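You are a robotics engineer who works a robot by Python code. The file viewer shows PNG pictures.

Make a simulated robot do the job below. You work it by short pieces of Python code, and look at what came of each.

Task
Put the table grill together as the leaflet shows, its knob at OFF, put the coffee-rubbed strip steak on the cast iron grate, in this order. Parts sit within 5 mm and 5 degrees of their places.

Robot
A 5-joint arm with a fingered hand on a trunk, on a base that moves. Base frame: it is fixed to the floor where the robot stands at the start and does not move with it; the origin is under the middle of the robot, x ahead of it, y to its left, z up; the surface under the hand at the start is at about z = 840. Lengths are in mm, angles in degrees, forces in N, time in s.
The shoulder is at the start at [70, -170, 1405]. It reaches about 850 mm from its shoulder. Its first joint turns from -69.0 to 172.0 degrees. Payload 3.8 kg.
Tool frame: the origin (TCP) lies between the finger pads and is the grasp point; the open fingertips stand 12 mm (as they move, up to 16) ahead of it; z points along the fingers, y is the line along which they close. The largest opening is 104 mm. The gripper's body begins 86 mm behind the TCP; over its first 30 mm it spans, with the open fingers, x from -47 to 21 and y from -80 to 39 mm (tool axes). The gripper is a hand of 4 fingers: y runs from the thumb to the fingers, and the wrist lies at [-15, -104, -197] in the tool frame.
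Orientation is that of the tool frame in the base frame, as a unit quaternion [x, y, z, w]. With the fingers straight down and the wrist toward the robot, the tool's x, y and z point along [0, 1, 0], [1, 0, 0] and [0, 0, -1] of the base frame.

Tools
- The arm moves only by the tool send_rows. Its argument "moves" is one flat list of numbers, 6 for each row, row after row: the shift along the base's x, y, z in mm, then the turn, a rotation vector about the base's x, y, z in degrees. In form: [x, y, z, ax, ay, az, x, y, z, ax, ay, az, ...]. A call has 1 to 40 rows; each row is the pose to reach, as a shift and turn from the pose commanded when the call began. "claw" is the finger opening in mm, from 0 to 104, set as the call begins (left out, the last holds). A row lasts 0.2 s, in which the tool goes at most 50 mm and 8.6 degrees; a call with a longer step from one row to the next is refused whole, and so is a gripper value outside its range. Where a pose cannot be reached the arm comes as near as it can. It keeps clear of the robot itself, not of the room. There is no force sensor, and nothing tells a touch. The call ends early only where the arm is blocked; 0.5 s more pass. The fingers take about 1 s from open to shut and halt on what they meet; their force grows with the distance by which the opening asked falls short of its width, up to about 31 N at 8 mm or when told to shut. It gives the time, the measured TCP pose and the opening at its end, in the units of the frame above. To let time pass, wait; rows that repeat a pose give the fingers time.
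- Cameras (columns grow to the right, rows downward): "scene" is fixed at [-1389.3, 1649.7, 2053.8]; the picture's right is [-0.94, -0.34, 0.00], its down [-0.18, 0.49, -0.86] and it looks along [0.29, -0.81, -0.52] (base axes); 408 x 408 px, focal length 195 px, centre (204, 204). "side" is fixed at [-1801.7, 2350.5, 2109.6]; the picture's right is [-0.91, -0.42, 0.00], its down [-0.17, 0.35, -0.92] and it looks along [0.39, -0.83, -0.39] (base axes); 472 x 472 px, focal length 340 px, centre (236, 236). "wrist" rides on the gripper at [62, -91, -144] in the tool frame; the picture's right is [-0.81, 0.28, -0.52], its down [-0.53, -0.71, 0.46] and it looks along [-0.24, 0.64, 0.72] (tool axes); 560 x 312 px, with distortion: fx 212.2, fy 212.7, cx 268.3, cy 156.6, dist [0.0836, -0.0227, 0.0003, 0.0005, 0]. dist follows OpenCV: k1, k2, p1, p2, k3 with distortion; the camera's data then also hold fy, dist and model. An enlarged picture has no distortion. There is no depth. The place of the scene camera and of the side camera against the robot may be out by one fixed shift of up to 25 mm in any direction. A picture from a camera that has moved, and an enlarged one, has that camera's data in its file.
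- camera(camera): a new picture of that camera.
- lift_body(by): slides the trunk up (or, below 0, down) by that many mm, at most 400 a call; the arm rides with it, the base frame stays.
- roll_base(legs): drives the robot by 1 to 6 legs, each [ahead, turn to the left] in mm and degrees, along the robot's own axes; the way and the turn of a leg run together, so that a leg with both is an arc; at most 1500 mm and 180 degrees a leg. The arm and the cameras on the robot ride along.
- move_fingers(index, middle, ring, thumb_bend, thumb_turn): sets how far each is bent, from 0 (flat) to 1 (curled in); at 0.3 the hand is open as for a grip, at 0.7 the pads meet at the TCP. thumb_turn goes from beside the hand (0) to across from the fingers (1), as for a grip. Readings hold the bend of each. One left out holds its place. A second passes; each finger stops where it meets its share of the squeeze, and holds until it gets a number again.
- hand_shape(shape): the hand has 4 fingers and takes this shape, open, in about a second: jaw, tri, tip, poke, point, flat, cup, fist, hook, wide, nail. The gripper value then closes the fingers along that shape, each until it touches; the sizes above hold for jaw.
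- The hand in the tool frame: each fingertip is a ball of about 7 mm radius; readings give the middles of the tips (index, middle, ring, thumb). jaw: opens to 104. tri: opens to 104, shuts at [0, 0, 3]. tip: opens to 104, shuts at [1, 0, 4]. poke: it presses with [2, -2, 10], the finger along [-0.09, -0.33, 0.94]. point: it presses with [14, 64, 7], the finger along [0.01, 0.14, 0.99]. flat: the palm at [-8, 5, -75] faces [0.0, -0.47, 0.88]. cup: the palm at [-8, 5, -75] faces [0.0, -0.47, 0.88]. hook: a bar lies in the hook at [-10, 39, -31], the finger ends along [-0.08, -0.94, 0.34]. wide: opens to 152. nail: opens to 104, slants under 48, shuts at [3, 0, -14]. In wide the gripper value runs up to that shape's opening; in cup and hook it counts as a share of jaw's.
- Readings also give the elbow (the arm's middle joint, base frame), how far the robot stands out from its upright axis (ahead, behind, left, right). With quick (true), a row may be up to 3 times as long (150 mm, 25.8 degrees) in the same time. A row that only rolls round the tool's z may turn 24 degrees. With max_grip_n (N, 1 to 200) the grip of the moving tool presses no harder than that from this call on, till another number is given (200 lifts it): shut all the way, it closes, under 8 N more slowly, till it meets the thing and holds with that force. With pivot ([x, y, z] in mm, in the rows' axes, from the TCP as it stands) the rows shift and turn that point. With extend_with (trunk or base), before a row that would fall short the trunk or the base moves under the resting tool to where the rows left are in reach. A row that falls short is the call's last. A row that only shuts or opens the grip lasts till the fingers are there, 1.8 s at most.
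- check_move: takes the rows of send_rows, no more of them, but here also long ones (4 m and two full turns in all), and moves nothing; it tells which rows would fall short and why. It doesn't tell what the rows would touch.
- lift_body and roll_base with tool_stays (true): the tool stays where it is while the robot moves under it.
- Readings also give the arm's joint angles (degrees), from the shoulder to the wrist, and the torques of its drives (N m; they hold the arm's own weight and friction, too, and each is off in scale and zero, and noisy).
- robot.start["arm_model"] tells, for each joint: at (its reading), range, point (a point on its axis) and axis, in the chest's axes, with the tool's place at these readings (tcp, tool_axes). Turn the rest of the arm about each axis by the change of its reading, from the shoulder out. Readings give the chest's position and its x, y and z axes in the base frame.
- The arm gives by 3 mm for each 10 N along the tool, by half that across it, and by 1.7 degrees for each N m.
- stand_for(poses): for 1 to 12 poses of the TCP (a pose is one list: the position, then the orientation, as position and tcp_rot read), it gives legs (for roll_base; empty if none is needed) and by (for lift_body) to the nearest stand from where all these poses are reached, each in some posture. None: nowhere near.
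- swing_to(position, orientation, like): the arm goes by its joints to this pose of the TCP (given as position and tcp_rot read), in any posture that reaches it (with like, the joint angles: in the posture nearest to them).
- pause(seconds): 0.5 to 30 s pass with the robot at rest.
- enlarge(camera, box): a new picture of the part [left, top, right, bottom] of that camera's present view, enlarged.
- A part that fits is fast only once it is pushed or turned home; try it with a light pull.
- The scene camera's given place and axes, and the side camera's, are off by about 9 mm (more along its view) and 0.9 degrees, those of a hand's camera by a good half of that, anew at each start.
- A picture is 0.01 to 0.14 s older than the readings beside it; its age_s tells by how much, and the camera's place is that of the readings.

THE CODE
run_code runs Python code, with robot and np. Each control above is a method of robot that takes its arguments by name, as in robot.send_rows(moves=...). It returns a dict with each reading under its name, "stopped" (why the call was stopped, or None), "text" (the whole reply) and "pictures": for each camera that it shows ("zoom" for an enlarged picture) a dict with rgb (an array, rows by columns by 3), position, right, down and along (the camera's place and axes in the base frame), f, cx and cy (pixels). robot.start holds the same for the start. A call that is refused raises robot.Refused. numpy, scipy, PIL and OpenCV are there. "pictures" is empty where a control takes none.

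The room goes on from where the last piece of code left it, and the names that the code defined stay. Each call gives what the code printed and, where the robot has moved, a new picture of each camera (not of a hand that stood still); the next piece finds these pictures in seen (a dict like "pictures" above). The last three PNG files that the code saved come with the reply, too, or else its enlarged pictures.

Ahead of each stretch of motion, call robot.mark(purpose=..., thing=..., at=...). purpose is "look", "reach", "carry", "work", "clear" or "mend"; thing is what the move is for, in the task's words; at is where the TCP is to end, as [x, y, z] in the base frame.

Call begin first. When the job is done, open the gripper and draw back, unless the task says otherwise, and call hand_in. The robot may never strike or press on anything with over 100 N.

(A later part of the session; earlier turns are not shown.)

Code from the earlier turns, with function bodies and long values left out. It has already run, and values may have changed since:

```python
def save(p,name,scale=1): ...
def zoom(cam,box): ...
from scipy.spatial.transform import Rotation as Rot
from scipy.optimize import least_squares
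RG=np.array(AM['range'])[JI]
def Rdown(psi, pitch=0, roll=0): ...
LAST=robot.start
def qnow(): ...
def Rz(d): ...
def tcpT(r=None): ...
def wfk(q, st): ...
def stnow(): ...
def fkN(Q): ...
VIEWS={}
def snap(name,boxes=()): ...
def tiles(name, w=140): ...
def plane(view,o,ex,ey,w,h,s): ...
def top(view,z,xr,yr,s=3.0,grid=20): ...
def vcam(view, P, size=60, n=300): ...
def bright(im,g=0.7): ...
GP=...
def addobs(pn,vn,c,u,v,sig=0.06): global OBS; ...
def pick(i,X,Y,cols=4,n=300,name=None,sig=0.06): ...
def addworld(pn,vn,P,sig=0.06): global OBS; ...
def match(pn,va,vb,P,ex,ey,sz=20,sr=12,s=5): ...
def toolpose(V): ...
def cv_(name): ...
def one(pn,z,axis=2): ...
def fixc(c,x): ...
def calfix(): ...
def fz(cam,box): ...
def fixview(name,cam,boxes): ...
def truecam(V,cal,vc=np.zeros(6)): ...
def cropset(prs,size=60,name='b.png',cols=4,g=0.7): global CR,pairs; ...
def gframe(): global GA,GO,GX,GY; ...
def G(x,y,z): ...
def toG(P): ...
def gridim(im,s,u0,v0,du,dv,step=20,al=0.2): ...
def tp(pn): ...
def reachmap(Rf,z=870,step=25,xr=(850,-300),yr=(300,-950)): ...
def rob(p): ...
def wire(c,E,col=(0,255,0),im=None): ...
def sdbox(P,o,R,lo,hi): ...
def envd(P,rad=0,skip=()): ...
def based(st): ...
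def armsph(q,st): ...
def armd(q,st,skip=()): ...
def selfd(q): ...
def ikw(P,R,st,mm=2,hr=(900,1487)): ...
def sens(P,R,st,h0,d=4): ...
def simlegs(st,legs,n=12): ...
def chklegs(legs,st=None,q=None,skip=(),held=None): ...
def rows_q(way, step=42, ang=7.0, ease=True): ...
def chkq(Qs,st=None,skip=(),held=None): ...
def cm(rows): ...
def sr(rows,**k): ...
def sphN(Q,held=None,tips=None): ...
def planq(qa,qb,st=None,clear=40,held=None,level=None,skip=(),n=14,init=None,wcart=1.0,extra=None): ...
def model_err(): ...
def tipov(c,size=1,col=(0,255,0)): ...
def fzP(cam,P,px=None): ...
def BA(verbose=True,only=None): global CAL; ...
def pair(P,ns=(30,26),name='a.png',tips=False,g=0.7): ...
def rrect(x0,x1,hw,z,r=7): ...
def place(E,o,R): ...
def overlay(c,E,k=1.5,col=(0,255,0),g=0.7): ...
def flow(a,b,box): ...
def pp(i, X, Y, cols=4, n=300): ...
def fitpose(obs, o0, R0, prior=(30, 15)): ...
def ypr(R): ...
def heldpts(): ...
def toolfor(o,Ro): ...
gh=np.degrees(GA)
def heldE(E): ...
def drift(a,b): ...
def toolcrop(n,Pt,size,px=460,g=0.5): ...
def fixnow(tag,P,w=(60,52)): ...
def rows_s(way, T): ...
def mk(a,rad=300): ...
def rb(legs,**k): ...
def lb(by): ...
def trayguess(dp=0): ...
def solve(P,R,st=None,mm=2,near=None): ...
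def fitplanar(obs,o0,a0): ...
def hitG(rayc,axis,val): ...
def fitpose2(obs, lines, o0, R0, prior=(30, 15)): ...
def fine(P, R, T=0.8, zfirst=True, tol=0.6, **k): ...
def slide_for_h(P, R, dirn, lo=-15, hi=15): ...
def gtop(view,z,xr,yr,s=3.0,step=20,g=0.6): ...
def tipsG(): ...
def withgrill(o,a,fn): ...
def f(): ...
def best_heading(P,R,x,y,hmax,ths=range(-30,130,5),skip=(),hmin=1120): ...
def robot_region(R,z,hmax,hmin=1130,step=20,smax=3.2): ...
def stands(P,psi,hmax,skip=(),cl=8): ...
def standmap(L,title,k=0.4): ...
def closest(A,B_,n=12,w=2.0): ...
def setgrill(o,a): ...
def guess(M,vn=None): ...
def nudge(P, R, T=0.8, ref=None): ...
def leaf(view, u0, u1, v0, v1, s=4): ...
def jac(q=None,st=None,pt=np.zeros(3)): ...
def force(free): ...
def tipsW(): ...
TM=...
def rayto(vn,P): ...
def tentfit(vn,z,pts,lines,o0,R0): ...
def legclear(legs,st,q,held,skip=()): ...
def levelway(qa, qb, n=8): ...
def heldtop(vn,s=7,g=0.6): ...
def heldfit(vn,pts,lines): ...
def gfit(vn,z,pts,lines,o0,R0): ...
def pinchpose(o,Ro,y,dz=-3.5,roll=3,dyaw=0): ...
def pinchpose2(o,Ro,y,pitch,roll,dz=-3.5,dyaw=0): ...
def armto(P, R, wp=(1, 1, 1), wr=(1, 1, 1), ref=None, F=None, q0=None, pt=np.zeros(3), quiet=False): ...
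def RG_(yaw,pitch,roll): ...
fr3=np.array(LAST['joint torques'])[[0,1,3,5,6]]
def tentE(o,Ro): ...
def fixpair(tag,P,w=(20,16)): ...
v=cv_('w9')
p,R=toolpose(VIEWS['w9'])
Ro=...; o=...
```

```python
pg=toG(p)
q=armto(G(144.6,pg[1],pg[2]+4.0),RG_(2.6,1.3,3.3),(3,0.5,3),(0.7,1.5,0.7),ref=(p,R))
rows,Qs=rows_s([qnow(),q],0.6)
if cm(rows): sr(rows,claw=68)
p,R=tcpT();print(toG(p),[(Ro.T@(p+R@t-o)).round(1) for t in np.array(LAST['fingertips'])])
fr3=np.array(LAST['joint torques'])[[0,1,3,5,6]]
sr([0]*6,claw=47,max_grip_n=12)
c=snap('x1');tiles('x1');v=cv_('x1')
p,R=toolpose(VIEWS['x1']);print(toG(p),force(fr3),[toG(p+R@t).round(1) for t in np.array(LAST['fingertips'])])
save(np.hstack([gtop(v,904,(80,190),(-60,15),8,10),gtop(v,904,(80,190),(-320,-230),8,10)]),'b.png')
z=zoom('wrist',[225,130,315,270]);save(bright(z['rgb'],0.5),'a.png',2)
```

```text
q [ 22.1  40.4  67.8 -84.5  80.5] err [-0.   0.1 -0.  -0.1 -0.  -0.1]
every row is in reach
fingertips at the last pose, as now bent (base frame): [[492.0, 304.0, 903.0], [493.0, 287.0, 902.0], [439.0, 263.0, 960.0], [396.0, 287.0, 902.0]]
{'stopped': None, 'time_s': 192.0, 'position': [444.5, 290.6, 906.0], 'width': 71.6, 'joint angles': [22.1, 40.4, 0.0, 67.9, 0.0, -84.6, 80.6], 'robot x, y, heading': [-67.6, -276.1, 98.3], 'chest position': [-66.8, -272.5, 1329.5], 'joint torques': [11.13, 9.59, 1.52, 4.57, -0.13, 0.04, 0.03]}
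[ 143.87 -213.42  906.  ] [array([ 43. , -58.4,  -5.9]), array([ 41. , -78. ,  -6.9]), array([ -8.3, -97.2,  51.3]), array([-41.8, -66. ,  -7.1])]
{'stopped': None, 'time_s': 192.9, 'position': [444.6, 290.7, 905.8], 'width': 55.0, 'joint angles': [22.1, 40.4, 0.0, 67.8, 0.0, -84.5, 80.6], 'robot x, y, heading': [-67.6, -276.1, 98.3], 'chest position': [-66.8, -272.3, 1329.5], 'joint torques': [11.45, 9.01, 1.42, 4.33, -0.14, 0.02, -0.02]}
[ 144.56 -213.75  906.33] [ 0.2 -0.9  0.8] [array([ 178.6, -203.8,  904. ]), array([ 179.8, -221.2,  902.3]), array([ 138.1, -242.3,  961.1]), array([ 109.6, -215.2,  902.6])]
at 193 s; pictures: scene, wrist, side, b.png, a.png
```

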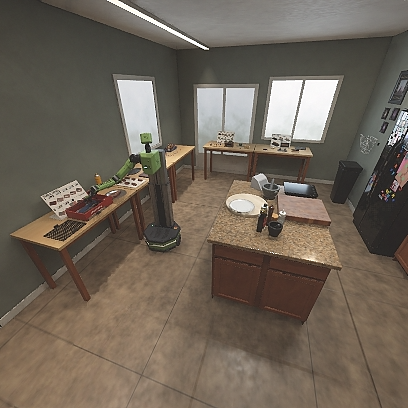

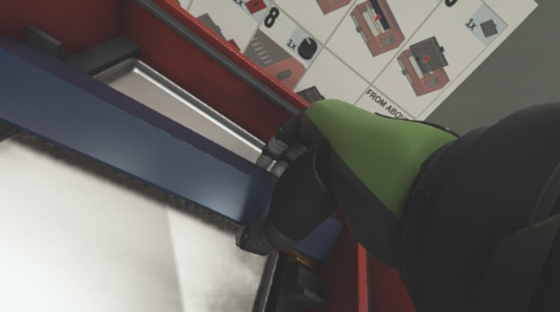

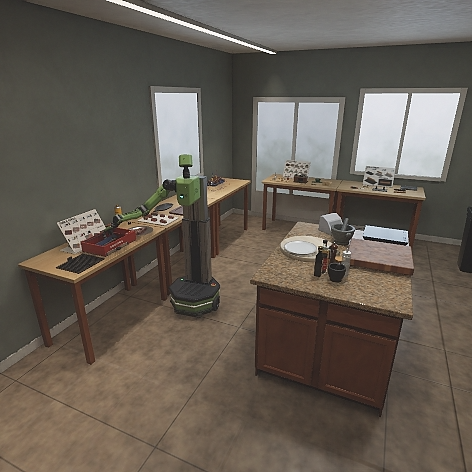

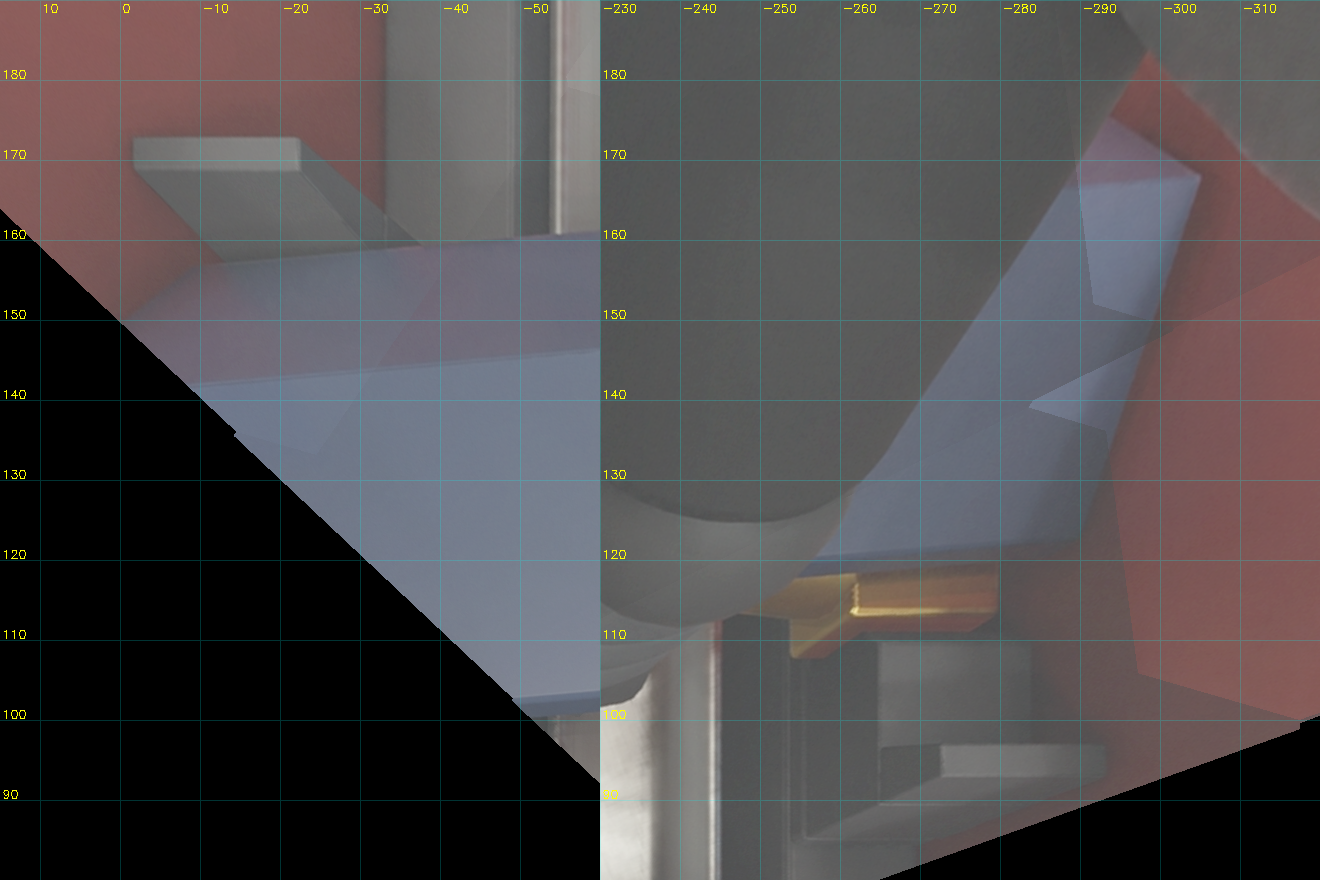

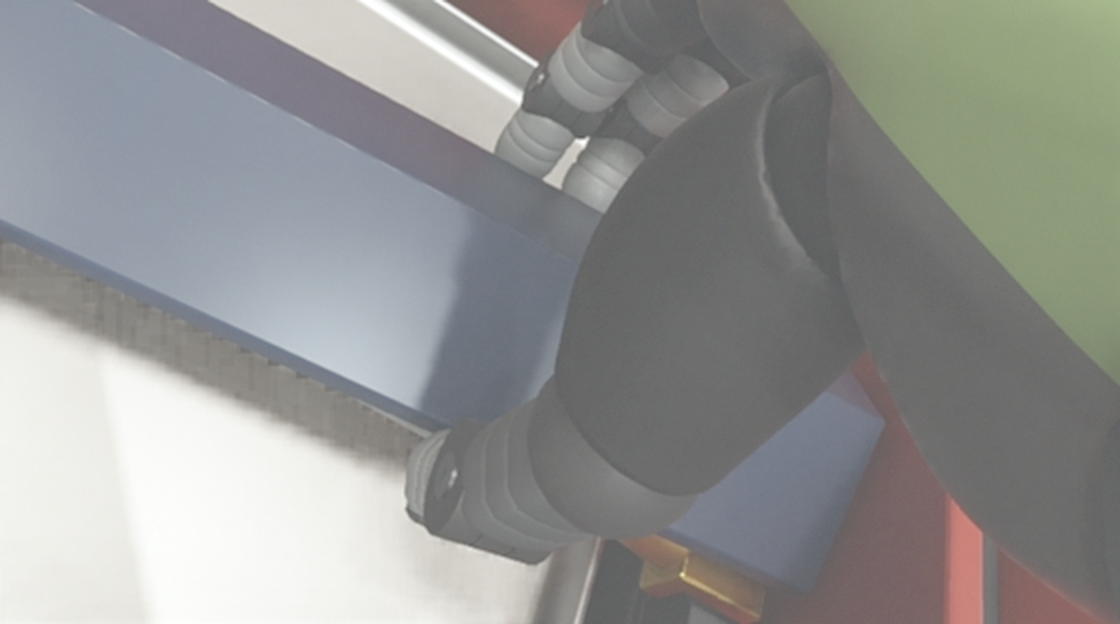

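```python
y0=ypr(R@Rdown(0,0,0).T);pg=toG(p);print(y0);zg=pg[2]
qa=armto(G(144,pg[1]-0.5,pg[2]+9),RG_(y0[0]-gh,-y0[1],y0[2]-1.5),(3,1,3),(1,1.5,0.7),ref=(p,R))
qb=armto(G(129.3,pg[1]-0.7,pg[2]+9),RG_(y0[0]-gh-4.0,-y0[1],y0[2]-1.5),(3,1,3),(1,1.5,0.7),ref=(p,R))
rows,Qs=rows_s([qnow(),qa,qb],1.8);print(rows.round(1))
if cm(rows): sr(rows)
c=snap('x2');tiles('x2');v=cv_('x2')
p,R=toolpose(VIEWS['x2']);print(toG(p),force(fr3),[toG(p+R@t).round(1) for t in np.array(LAST['fingertips'])])
save(np.hstack([gtop(v,904,(80,190),(-60,15),8,10),gtop(v,917,(80,190),(-320,-230),8,10)]),'b.png')
save(fixpair('m6',G(129,-275,915)),'a.png')
```

```text
[ 4.73 -1.32  3.19]
q [ 23.1  40.6  68.3 -86.7  78.9] err [ 0.  -0.   0.   0.1  0.1  0.2]
q [ 22.6  39.7  70.5 -89.4  82.2] err [ 0.  -0.3  0.   1.2  1.1  1.8]
[[  0.1  -0.    0.4  -0.1  -0.    0. ]
 [  0.4   0.    2.5  -0.4  -0.    0.1]
 [  0.3   0.2   6.4  -0.9  -0.1   0.3]
 [ -0.7  -0.8   9.1  -1.4   0.    0.1]
 [ -3.5  -2.   10.   -1.6   0.2  -0.4]
 [ -8.2  -2.1  10.2  -1.2   0.6  -1.1]
 [-12.4  -1.8   9.7  -0.7   0.9  -1.8]
 [-14.8  -1.6   9.1  -0.4   1.1  -2.2]
 [-15.2  -1.6   9.   -0.3   1.1  -2.3]]
every row is in reach
fingertips at the last pose, as now bent (base frame): [[463.0, 299.0, 911.0], [465.0, 283.0, 911.0], [424.0, 262.0, 970.0], [395.0, 288.0, 912.0]]
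{'stopped': None, 'time_s': 195.2, 'position': [430.4, 289.4, 915.3], 'width': 51.8, 'joint angles': [22.3, 39.8, 0.0, 70.9, 0.0, -89.5, 82.1], 'robot x, y, heading': [-67.6, -276.1, 98.3], 'chest position': [-66.6, -272.2, 1329.5], 'joint torques': [12.21, 8.83, 1.5, 4.64, -0.15, 0.16, -0.04]}
[ 129.41 -214.97  915.4 ] [ 0.8 -1.9  0.3] [array([ 162.5, -205.6,  911.8]), array([ 162. , -224. ,  911.6]), array([ 124.8, -243.6,  980.2]), array([  94. , -213.3,  913. ])]
at 195 s; pictures: scene, wrist, side, b.png, a.png
```

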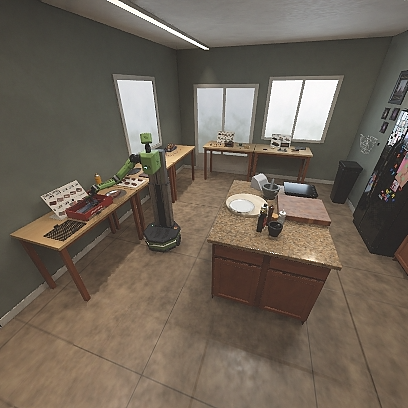

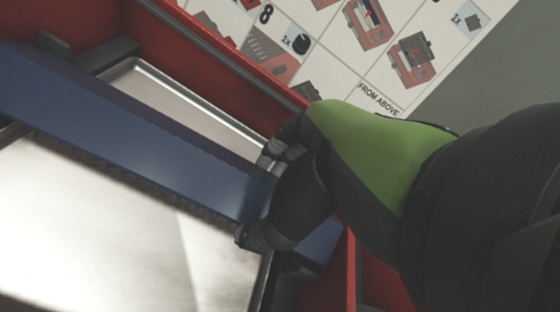

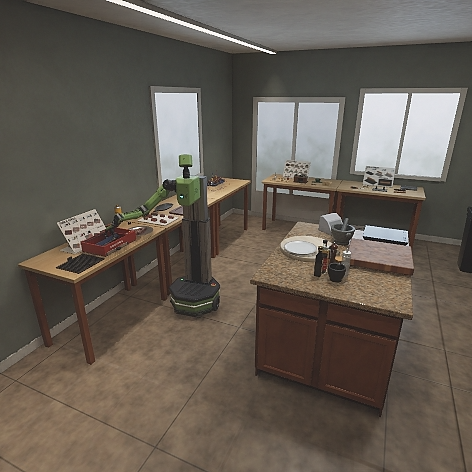

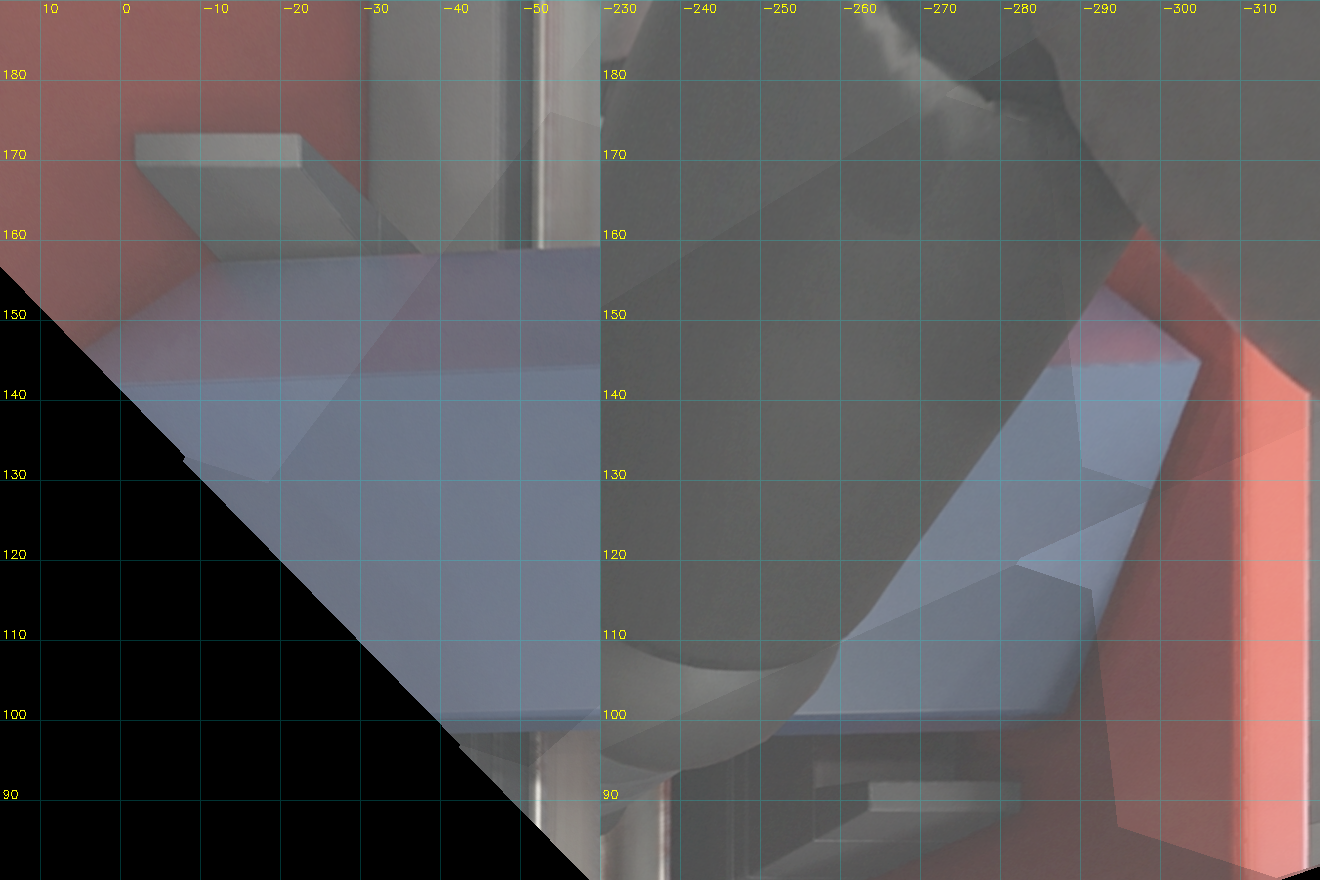

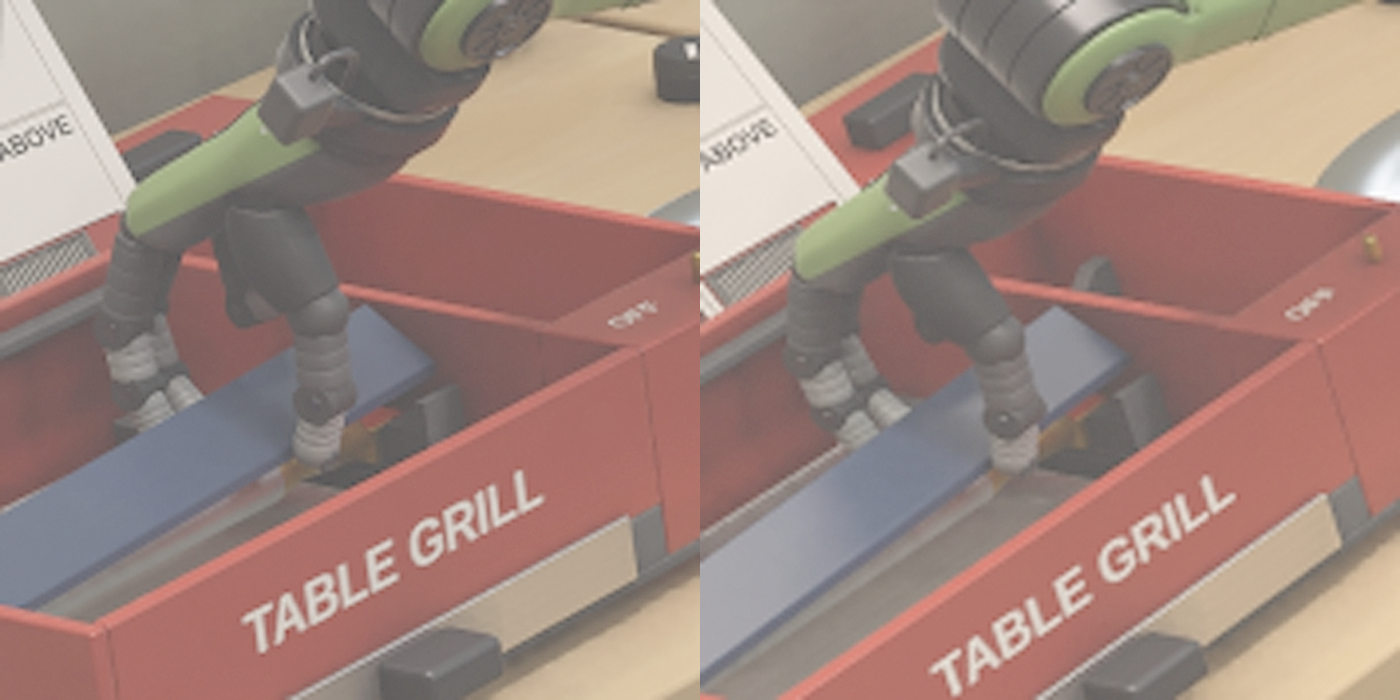

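```python
y0=ypr(R@Rdown(0,0,0).T);pg=toG(p)
q=armto(G(pg[0]+1,pg[1]+0.4,pg[2]-15),RG_(y0[0]-gh,-y0[1],y0[2]+1.5),(3,1,3),(1,2,0.7),ref=(p,R))
rows,Qs=rows_s([qnow(),q],1.0);print(rows.round(1))
if cm(rows): sr(rows)
c=snap('x3');tiles('x3');v=cv_('x3')
p,R=toolpose(VIEWS['x3']);print(toG(p),force(fr3),[toG(p+R@t).round(1) for t in np.array(LAST['fingertips'])])
save(np.hstack([gtop(v,904,(80,190),(-60,15),8,10),gtop(v,904,(80,190),(-320,-230),8,10)]),'b.png')
save(fixpair('m7',G(129,-275,915)),'a.png')
```

```text
q [ 21.   39.4  69.7 -86.1  83.9] err [ 0.  -0.   0.   0.   0.   0.1]
[[  0.1   0.1  -1.6   0.2   0.    0. ]
 [  0.4   0.2  -5.3   0.5   0.    0. ]
 [  0.7   0.3  -9.7   1.    0.    0. ]
 [  0.9   0.4 -13.4   1.4   0.1   0.1]
 [  1.    0.4 -15.    1.5   0.1   0.1]]
every row is in reach
fingertips at the last pose, as now bent (base frame): [[463.0, 301.0, 897.0], [464.0, 283.0, 895.0], [427.0, 260.0, 964.0], [395.0, 291.0, 897.0]]
{'stopped': None, 'time_s': 196.5, 'position': [431.0, 289.4, 902.3], 'width': 52.0, 'joint angles': [21.3, 39.4, 0.0, 69.8, 0.0, -86.4, 83.7], 'robot x, y, heading': [-67.6, -276.1, 98.3], 'chest position': [-67.3, -273.0, 1329.6], 'joint torques': [9.65, 8.42, 1.55, 4.03, -0.14, 0.16, -0.09]}
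[ 130.53 -214.66  902.93] [-0.  -0.3  3.2] [array([ 163.6, -205.1,  899.6]), array([ 163.5, -223. ,  899.8]), array([ 126. , -244.9,  967. ]), array([  94.8, -214.2,  899.8])]
at 197 s; pictures: scene, wrist, side, b.png, a.png
```

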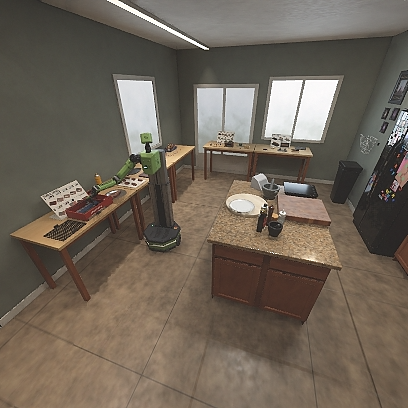

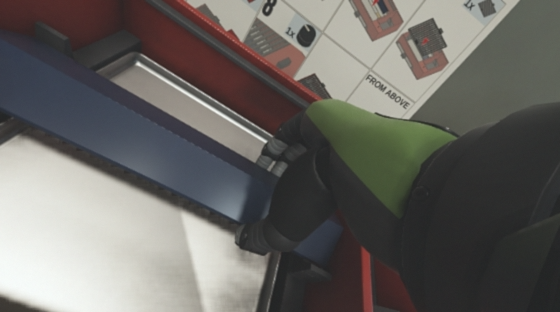

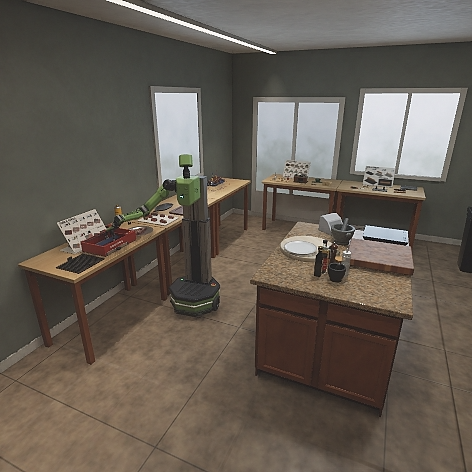

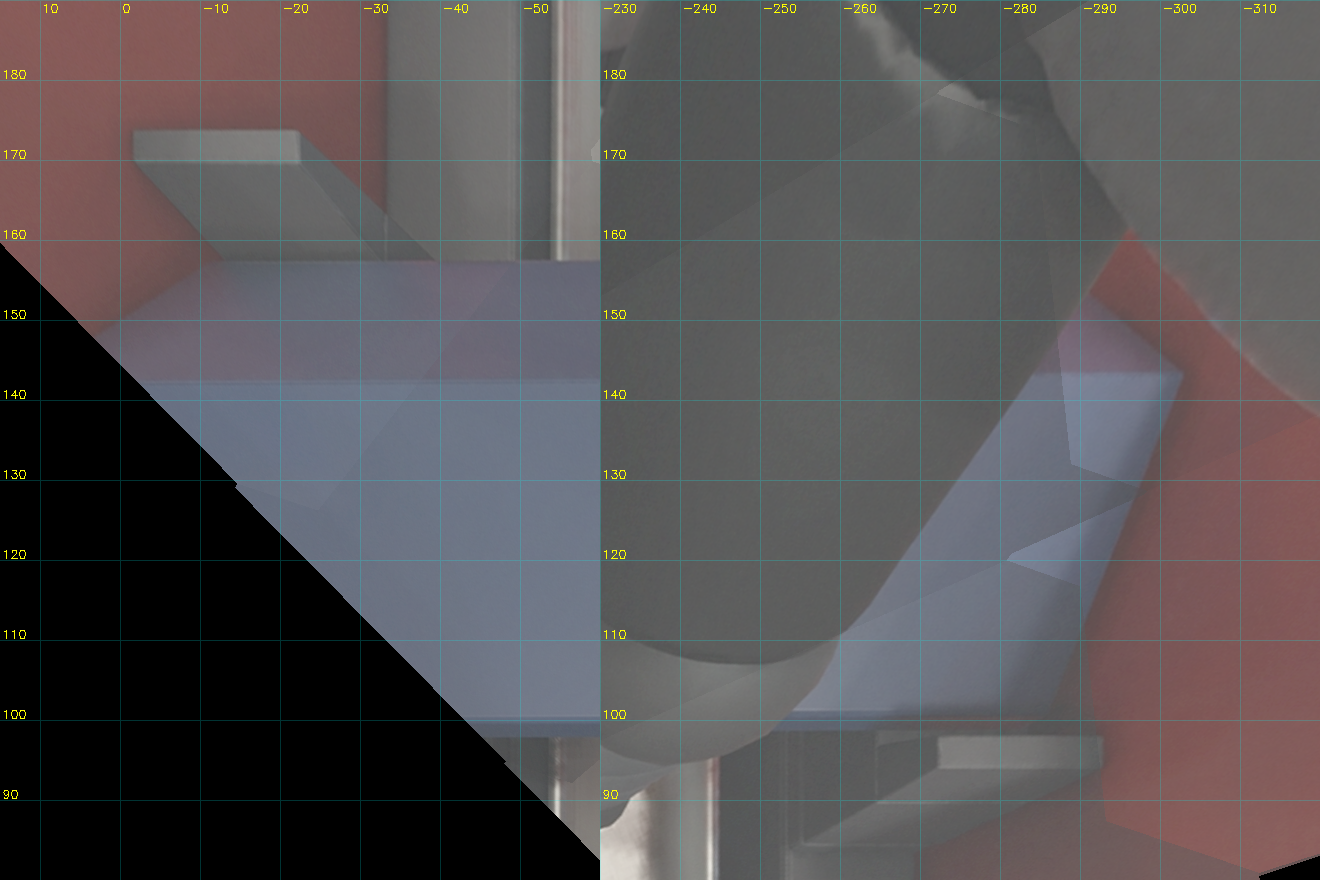

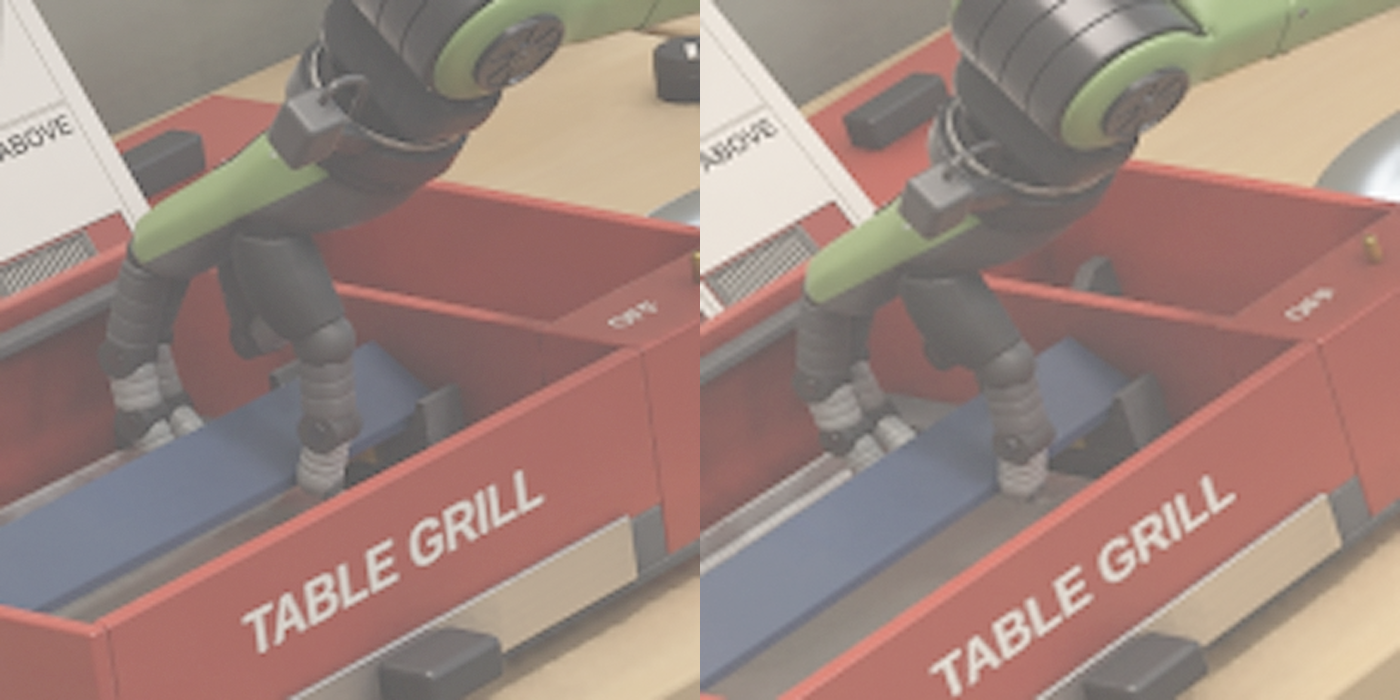

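```python
robot.mark(purpose='clear',thing='heat tent',at=[float(x) for x in G(130,-214,1050)])
sr([0]*6,claw=72,max_grip_n=200)
c=snap('x4');tiles('x4');v=cv_('x4')
o,Ro=G(129.3,-148,904),Rz(gh)
save(overlay(dict(v),[(o+Ro@np.array(TM[a]),o+Ro@np.array(TM[b])) for a,b in (('nl','nr'),('rl','rr'),('fl','fr'),('nr','rr'),('rr','fr'),('nlb','nrb'))],2.4),'a.png')
print(RG);print(robot.start['arm_model'])
v=cv_('w3');GP['gfl']=np.array([510,675,866.])
save(np.hstack([bright(vcam(cv_(n),[510,675,862],90,450)['rgb'],0.5) for n in ('w3','w8','w6')]),'b.png')
for n in ('h1','w3','w8','w6','u7','b7'): print(n,cv_(n)['position'].round())
save(bright(VIEWS['h1']['rgb'],0.6),'c.png',2)
```

```text
{'stopped': None, 'time_s': 198.0, 'position': [430.0, 290.5, 900.4], 'width': 71.5, 'joint angles': [21.3, 39.3, 0.0, 69.5, 0.0, -86.0, 83.8], 'robot x, y, heading': [-67.6, -276.1, 98.3], 'chest position': [-66.9, -272.4, 1329.5], 'joint torques': [11.17, 9.34, 1.47, 4.47, -0.16, -0.02, -0.01]}
[[ -66.  170.]
 [ -23.  147.]
 [   2.  144.]
 [-115.  115.]
 [-172.  172.]]
{'at': [-53.0, 113.01, 0.0, 106.07, 0.0, -16.07, 113.01], 'range': [[-66.0, 170.0], [-23.0, 147.0], [0.0, 0.0], [2.0, 144.0], [0.0, 0.0], [-115.0, 115.0], [-172.0, 172.0]], 'point': [[69.9, -100.0, 0.1], [69.9, -169.2, 0.1], [101.7, -262.9, 24.1], [193.8, -481.7, 56.4], [252.2, -484.8, -19.0], [347.1, -435.7, -179.4], [380.2, -435.7, -223.4]], 'axis': [[0.0, -1.0, 0.0003], [-0.6019, 0.0002, 0.7986], [0.0, 0.0, 0.0], [0.735, 0.3911, 0.5539], [0.0, 0.0, 0.0], [0.735, 0.3911, 0.5539], [0.6019, -0.0002, -0.7986]], 'slides': [False, False, False, False, False, False, False], 'tcp': [451.5, -420.8, -376.7], 'tool_axes': [[-0.0001, 1.0, -0.0003], [1.0, 0.0001, 0.0001], [0.0001, -0.0003, -1.0]]}
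h1 [ 302.  608. 1165.]
w3 [ 307.  483. 1060.]
w8 [ 324.  479. 1057.]
w6 [ 330.  480. 1087.]
u7 [ 191.  372. 1203.]
b7 [ 328.  404. 1189.]
at 198 s; pictures: scene, wrist, side, a.png, b.png, c.png
```

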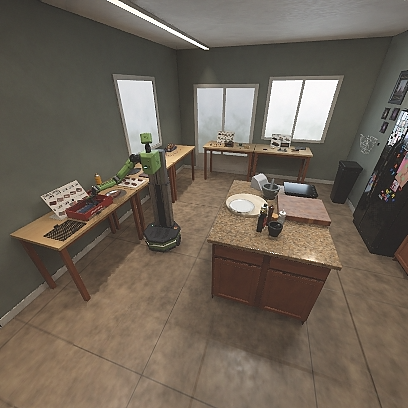

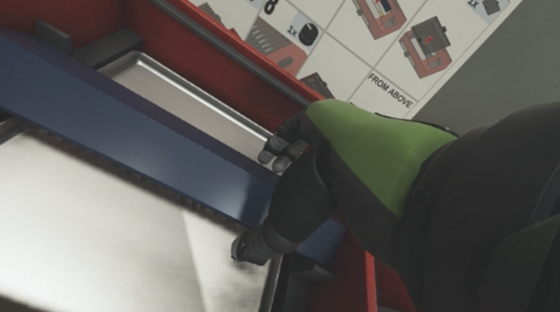

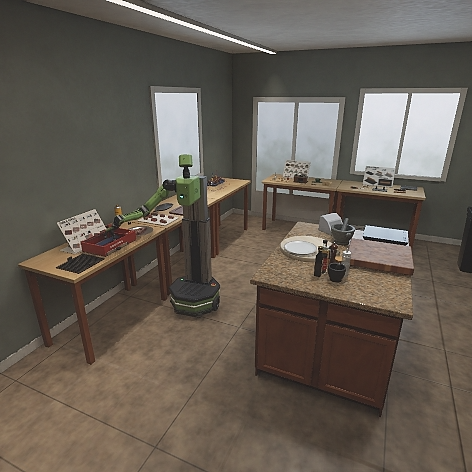

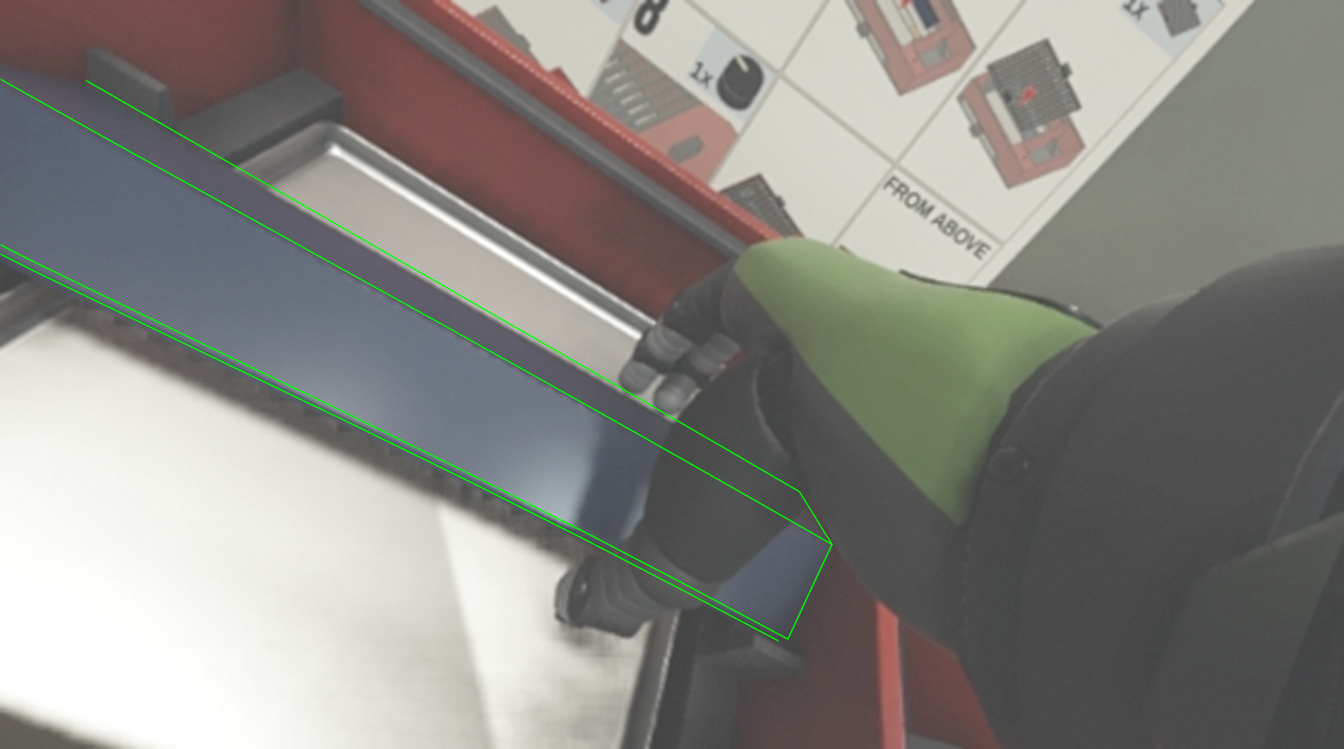

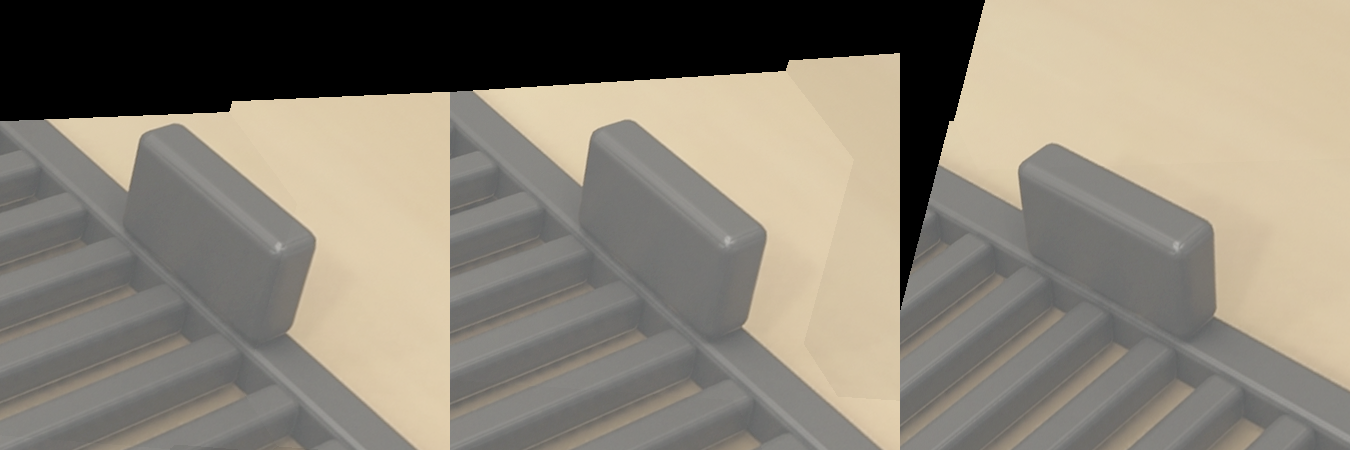

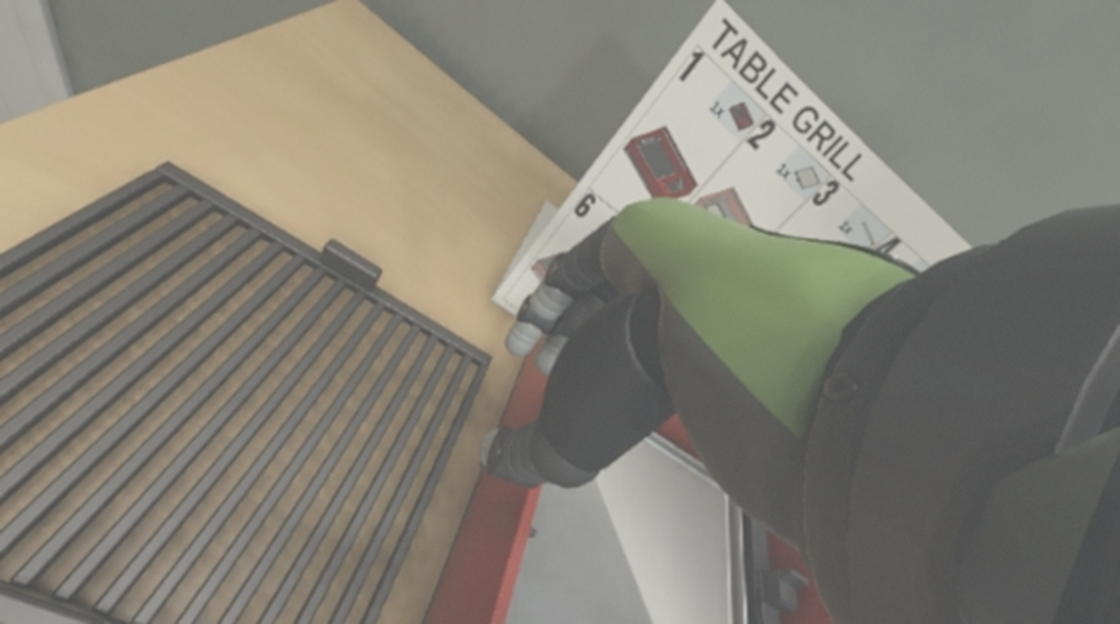

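```python
v=cv_('w8')
save(bright(top(v,851.5,(300,530),(525,720),6,10),0.5),'a.png')
def vplane(view,x,yr,zr,s=8,yaw=2.6):
    A=Rz(yaw);O=np.array([510,673,0.])+A@[x,yr[1],zr[1]]
    return gridim(bright(plane(view,O,-A[:,1],[0,0,-1],yr[1]-yr[0],zr[1]-zr[0],s),0.5),s,yr[1],zr[1],-1,-1,10)
save(np.vstack([np.hstack([vplane(cv_(n),x,(-40,40),(838,890)) for n in ('w8','h1')]) for x in (-12,-9)]),'b.png')
```

```text
at 198 s; pictures: a.png, b.png
```

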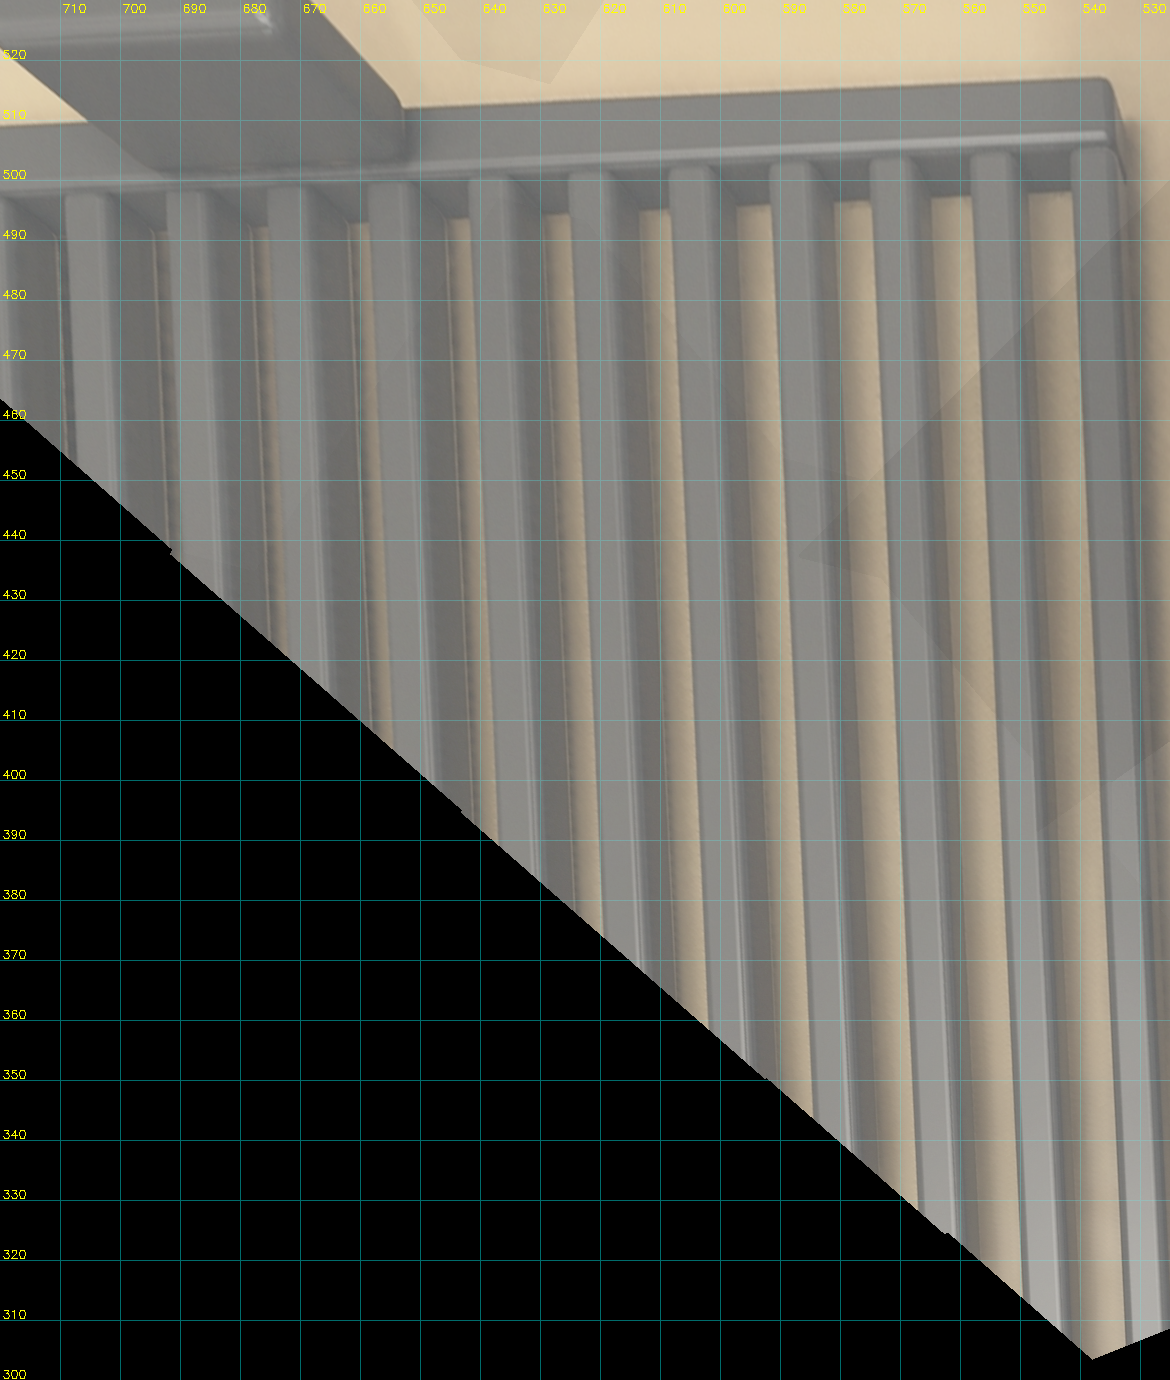

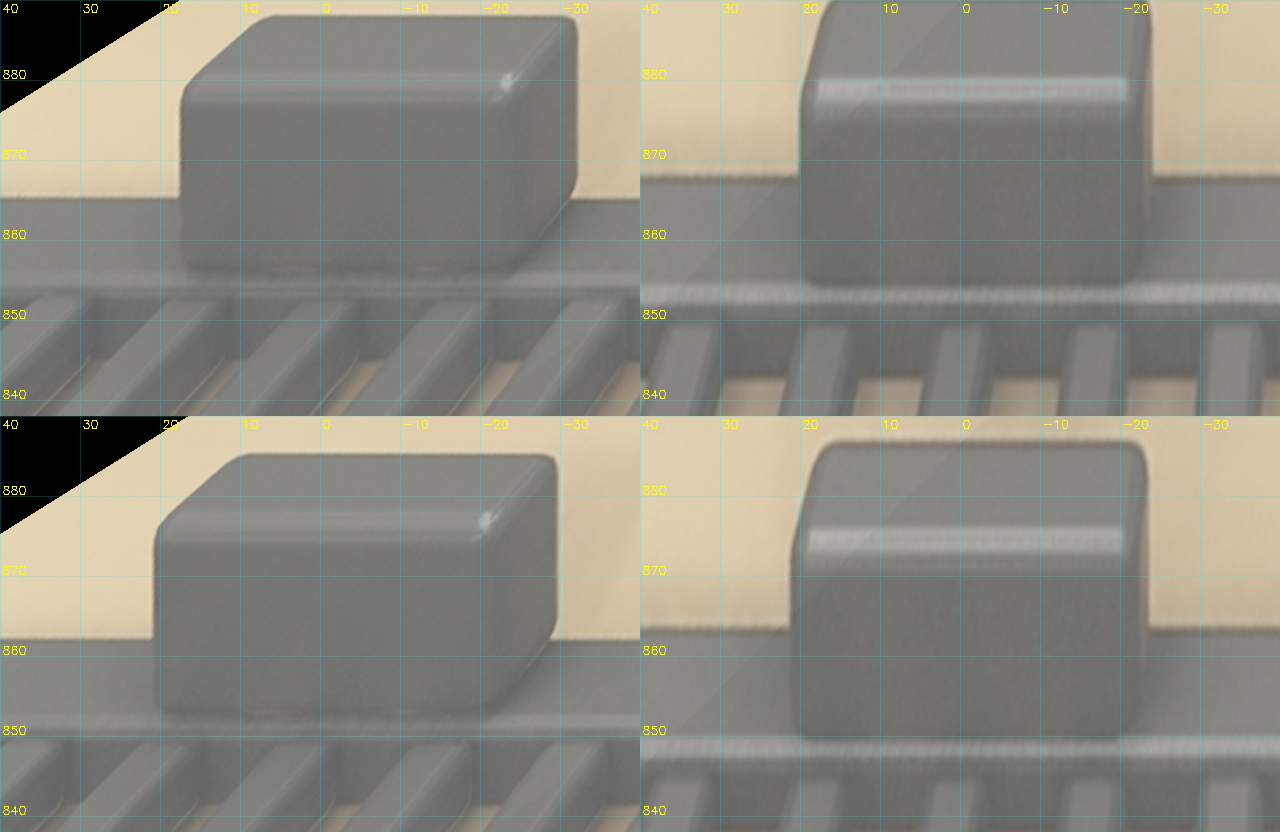

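```python
UG,WG=235.,24.
def gratepose_place(th,over,gy=-148.2,gap=0):
    # grate frame (near-bottom edge centre); underside on the rim's outer corner with 'over' mm hanging beyond it
    Ro=Rz(gh)@Rot.from_euler('y',-th,degrees=True).as_matrix();return G(0,gy,940)-Ro@[over,0,-gap],Ro
def gtool(o,Ro,phi=-4):
    R=Ro@Rot.from_euler('y',-phi,degrees=True).as_matrix()@Rdown(0,0,0);return o+Ro@[UG,0,WG]-R@[0,0,3.6],R
path=[gtool(*gratepose_place(th,20)) for th in (80,65,50,35,20,8)]+[gtool(G(9.5,-148.2,930),Rz(gh))]
print([toG(p).round().tolist() for p,R in path])
def fitpath(path,st0,Q0,wr=(1,0.35,1),fix=None):
    n=len(path);PP=np.array([p for p,R in path]);RR=np.array([R for p,R in path])
    def err(x):
        st=x[:4];Q=x[4:].reshape(n,5);P,R,_=fkN(Q);B=Rz(st[2]);P=P@B.T+[st[0],st[1],st[3]];R=B@R
        return P-PP,np.degrees(Rot.from_matrix(R@RR.transpose(0,2,1)).as_rotvec())@Rz(gh),Q
    def f(x):
        ep,er,Q=err(x)
        return np.r_[ep.ravel(),(er*wr).ravel(),(x[2]-st0[2])*5,np.maximum(0,np.maximum(RG[:,0]+8-Q,Q-RG[:,1]+8)).ravel(),np.diff(Q,axis=0).ravel()*0.01,max(0,x[0]+60)*0.5,max(0,x[3]-1480),max(0,1050-x[3])]
    s=least_squares(f,np.r_[st0,np.ravel(Q0)],max_nfev=80);ep,er,Q=err(s.x)
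    return s.x[:4],Q,ep,er
st0=np.array([-280,520,2.2,1200]);Q0=np.tile([0,0,90,-50,0.],(len(path),1))
stp,Qp,ep,er=fitpath(path,st0,Q0);print(stp.round(1));print(Qp.round(1));print(np.abs(ep).max(),np.abs(er).max(0))
sols={}
for rng in (range(10,121,10),range(-10,-71,-10)):
    s_,Q_=stp.copy(),Qp.copy()
    for th in rng:
        s_=s_.copy();c=np.array([420,351.]);s_[:2]=c+Rz(th-s_[2])[:2,:2]@(s_[:2]-c)*0.5+(s_[:2]-c)*0.5;s_[2]=th
        s_,Q_,ep,er=fitpath(path,s_,Q_);sols[th]=(s_,Q_)
        print(th,s_.round(),'ep',np.abs(ep).max().round(1),'er',np.abs(er).max(0).round(1),Q_[0].round(),Q_[-1].round(),min(armd(q,s_,('grate','lug1','lug2')) for q in Q_),round(min(selfd(q) for q in Q_)))
```

```text
[[10.0, -148.0, 1157.0], [66.0, -148.0, 1147.0], [117.0, -148.0, 1123.0], [160.0, -148.0, 1086.0], [193.0, -148.0, 1040.0], [209.0, -148.0, 997.0], [245.0, -148.0, 958.0]]
Traceback (most recent call last):
  File "code161", line 17, in fitpath
    s=least_squares(f,np.r_[st0,np.ravel(Q0)],max_nfev=80);ep,er,Q=err(s.x)
  File "code161", line 15, in f
    ep,er,Q=err(x)
            ~~~^^^
  File "code161", line 12, in err
    st=x[:4];Q=x[4:].reshape(n,5);P,R,_=fkN(Q);B=Rz(st[2]);P=P@B.T+[st[0],st[1],st[3]];R=B@R
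                                        ~~~^^^
  File "code11", line 6, in fkN
    Ri=Rot.from_rotvec(np.radians(Q[:,i]-Q0[i])[:,None]*AX[i]).as_matrix();ti=PT[i]-Ri@PT[i]
                                  ~~~~~~^~~~~~
ValueError: operands could not be broadcast together with shapes (7,) (5,)
at 198 s; pictures: none, as the robot has not moved
```

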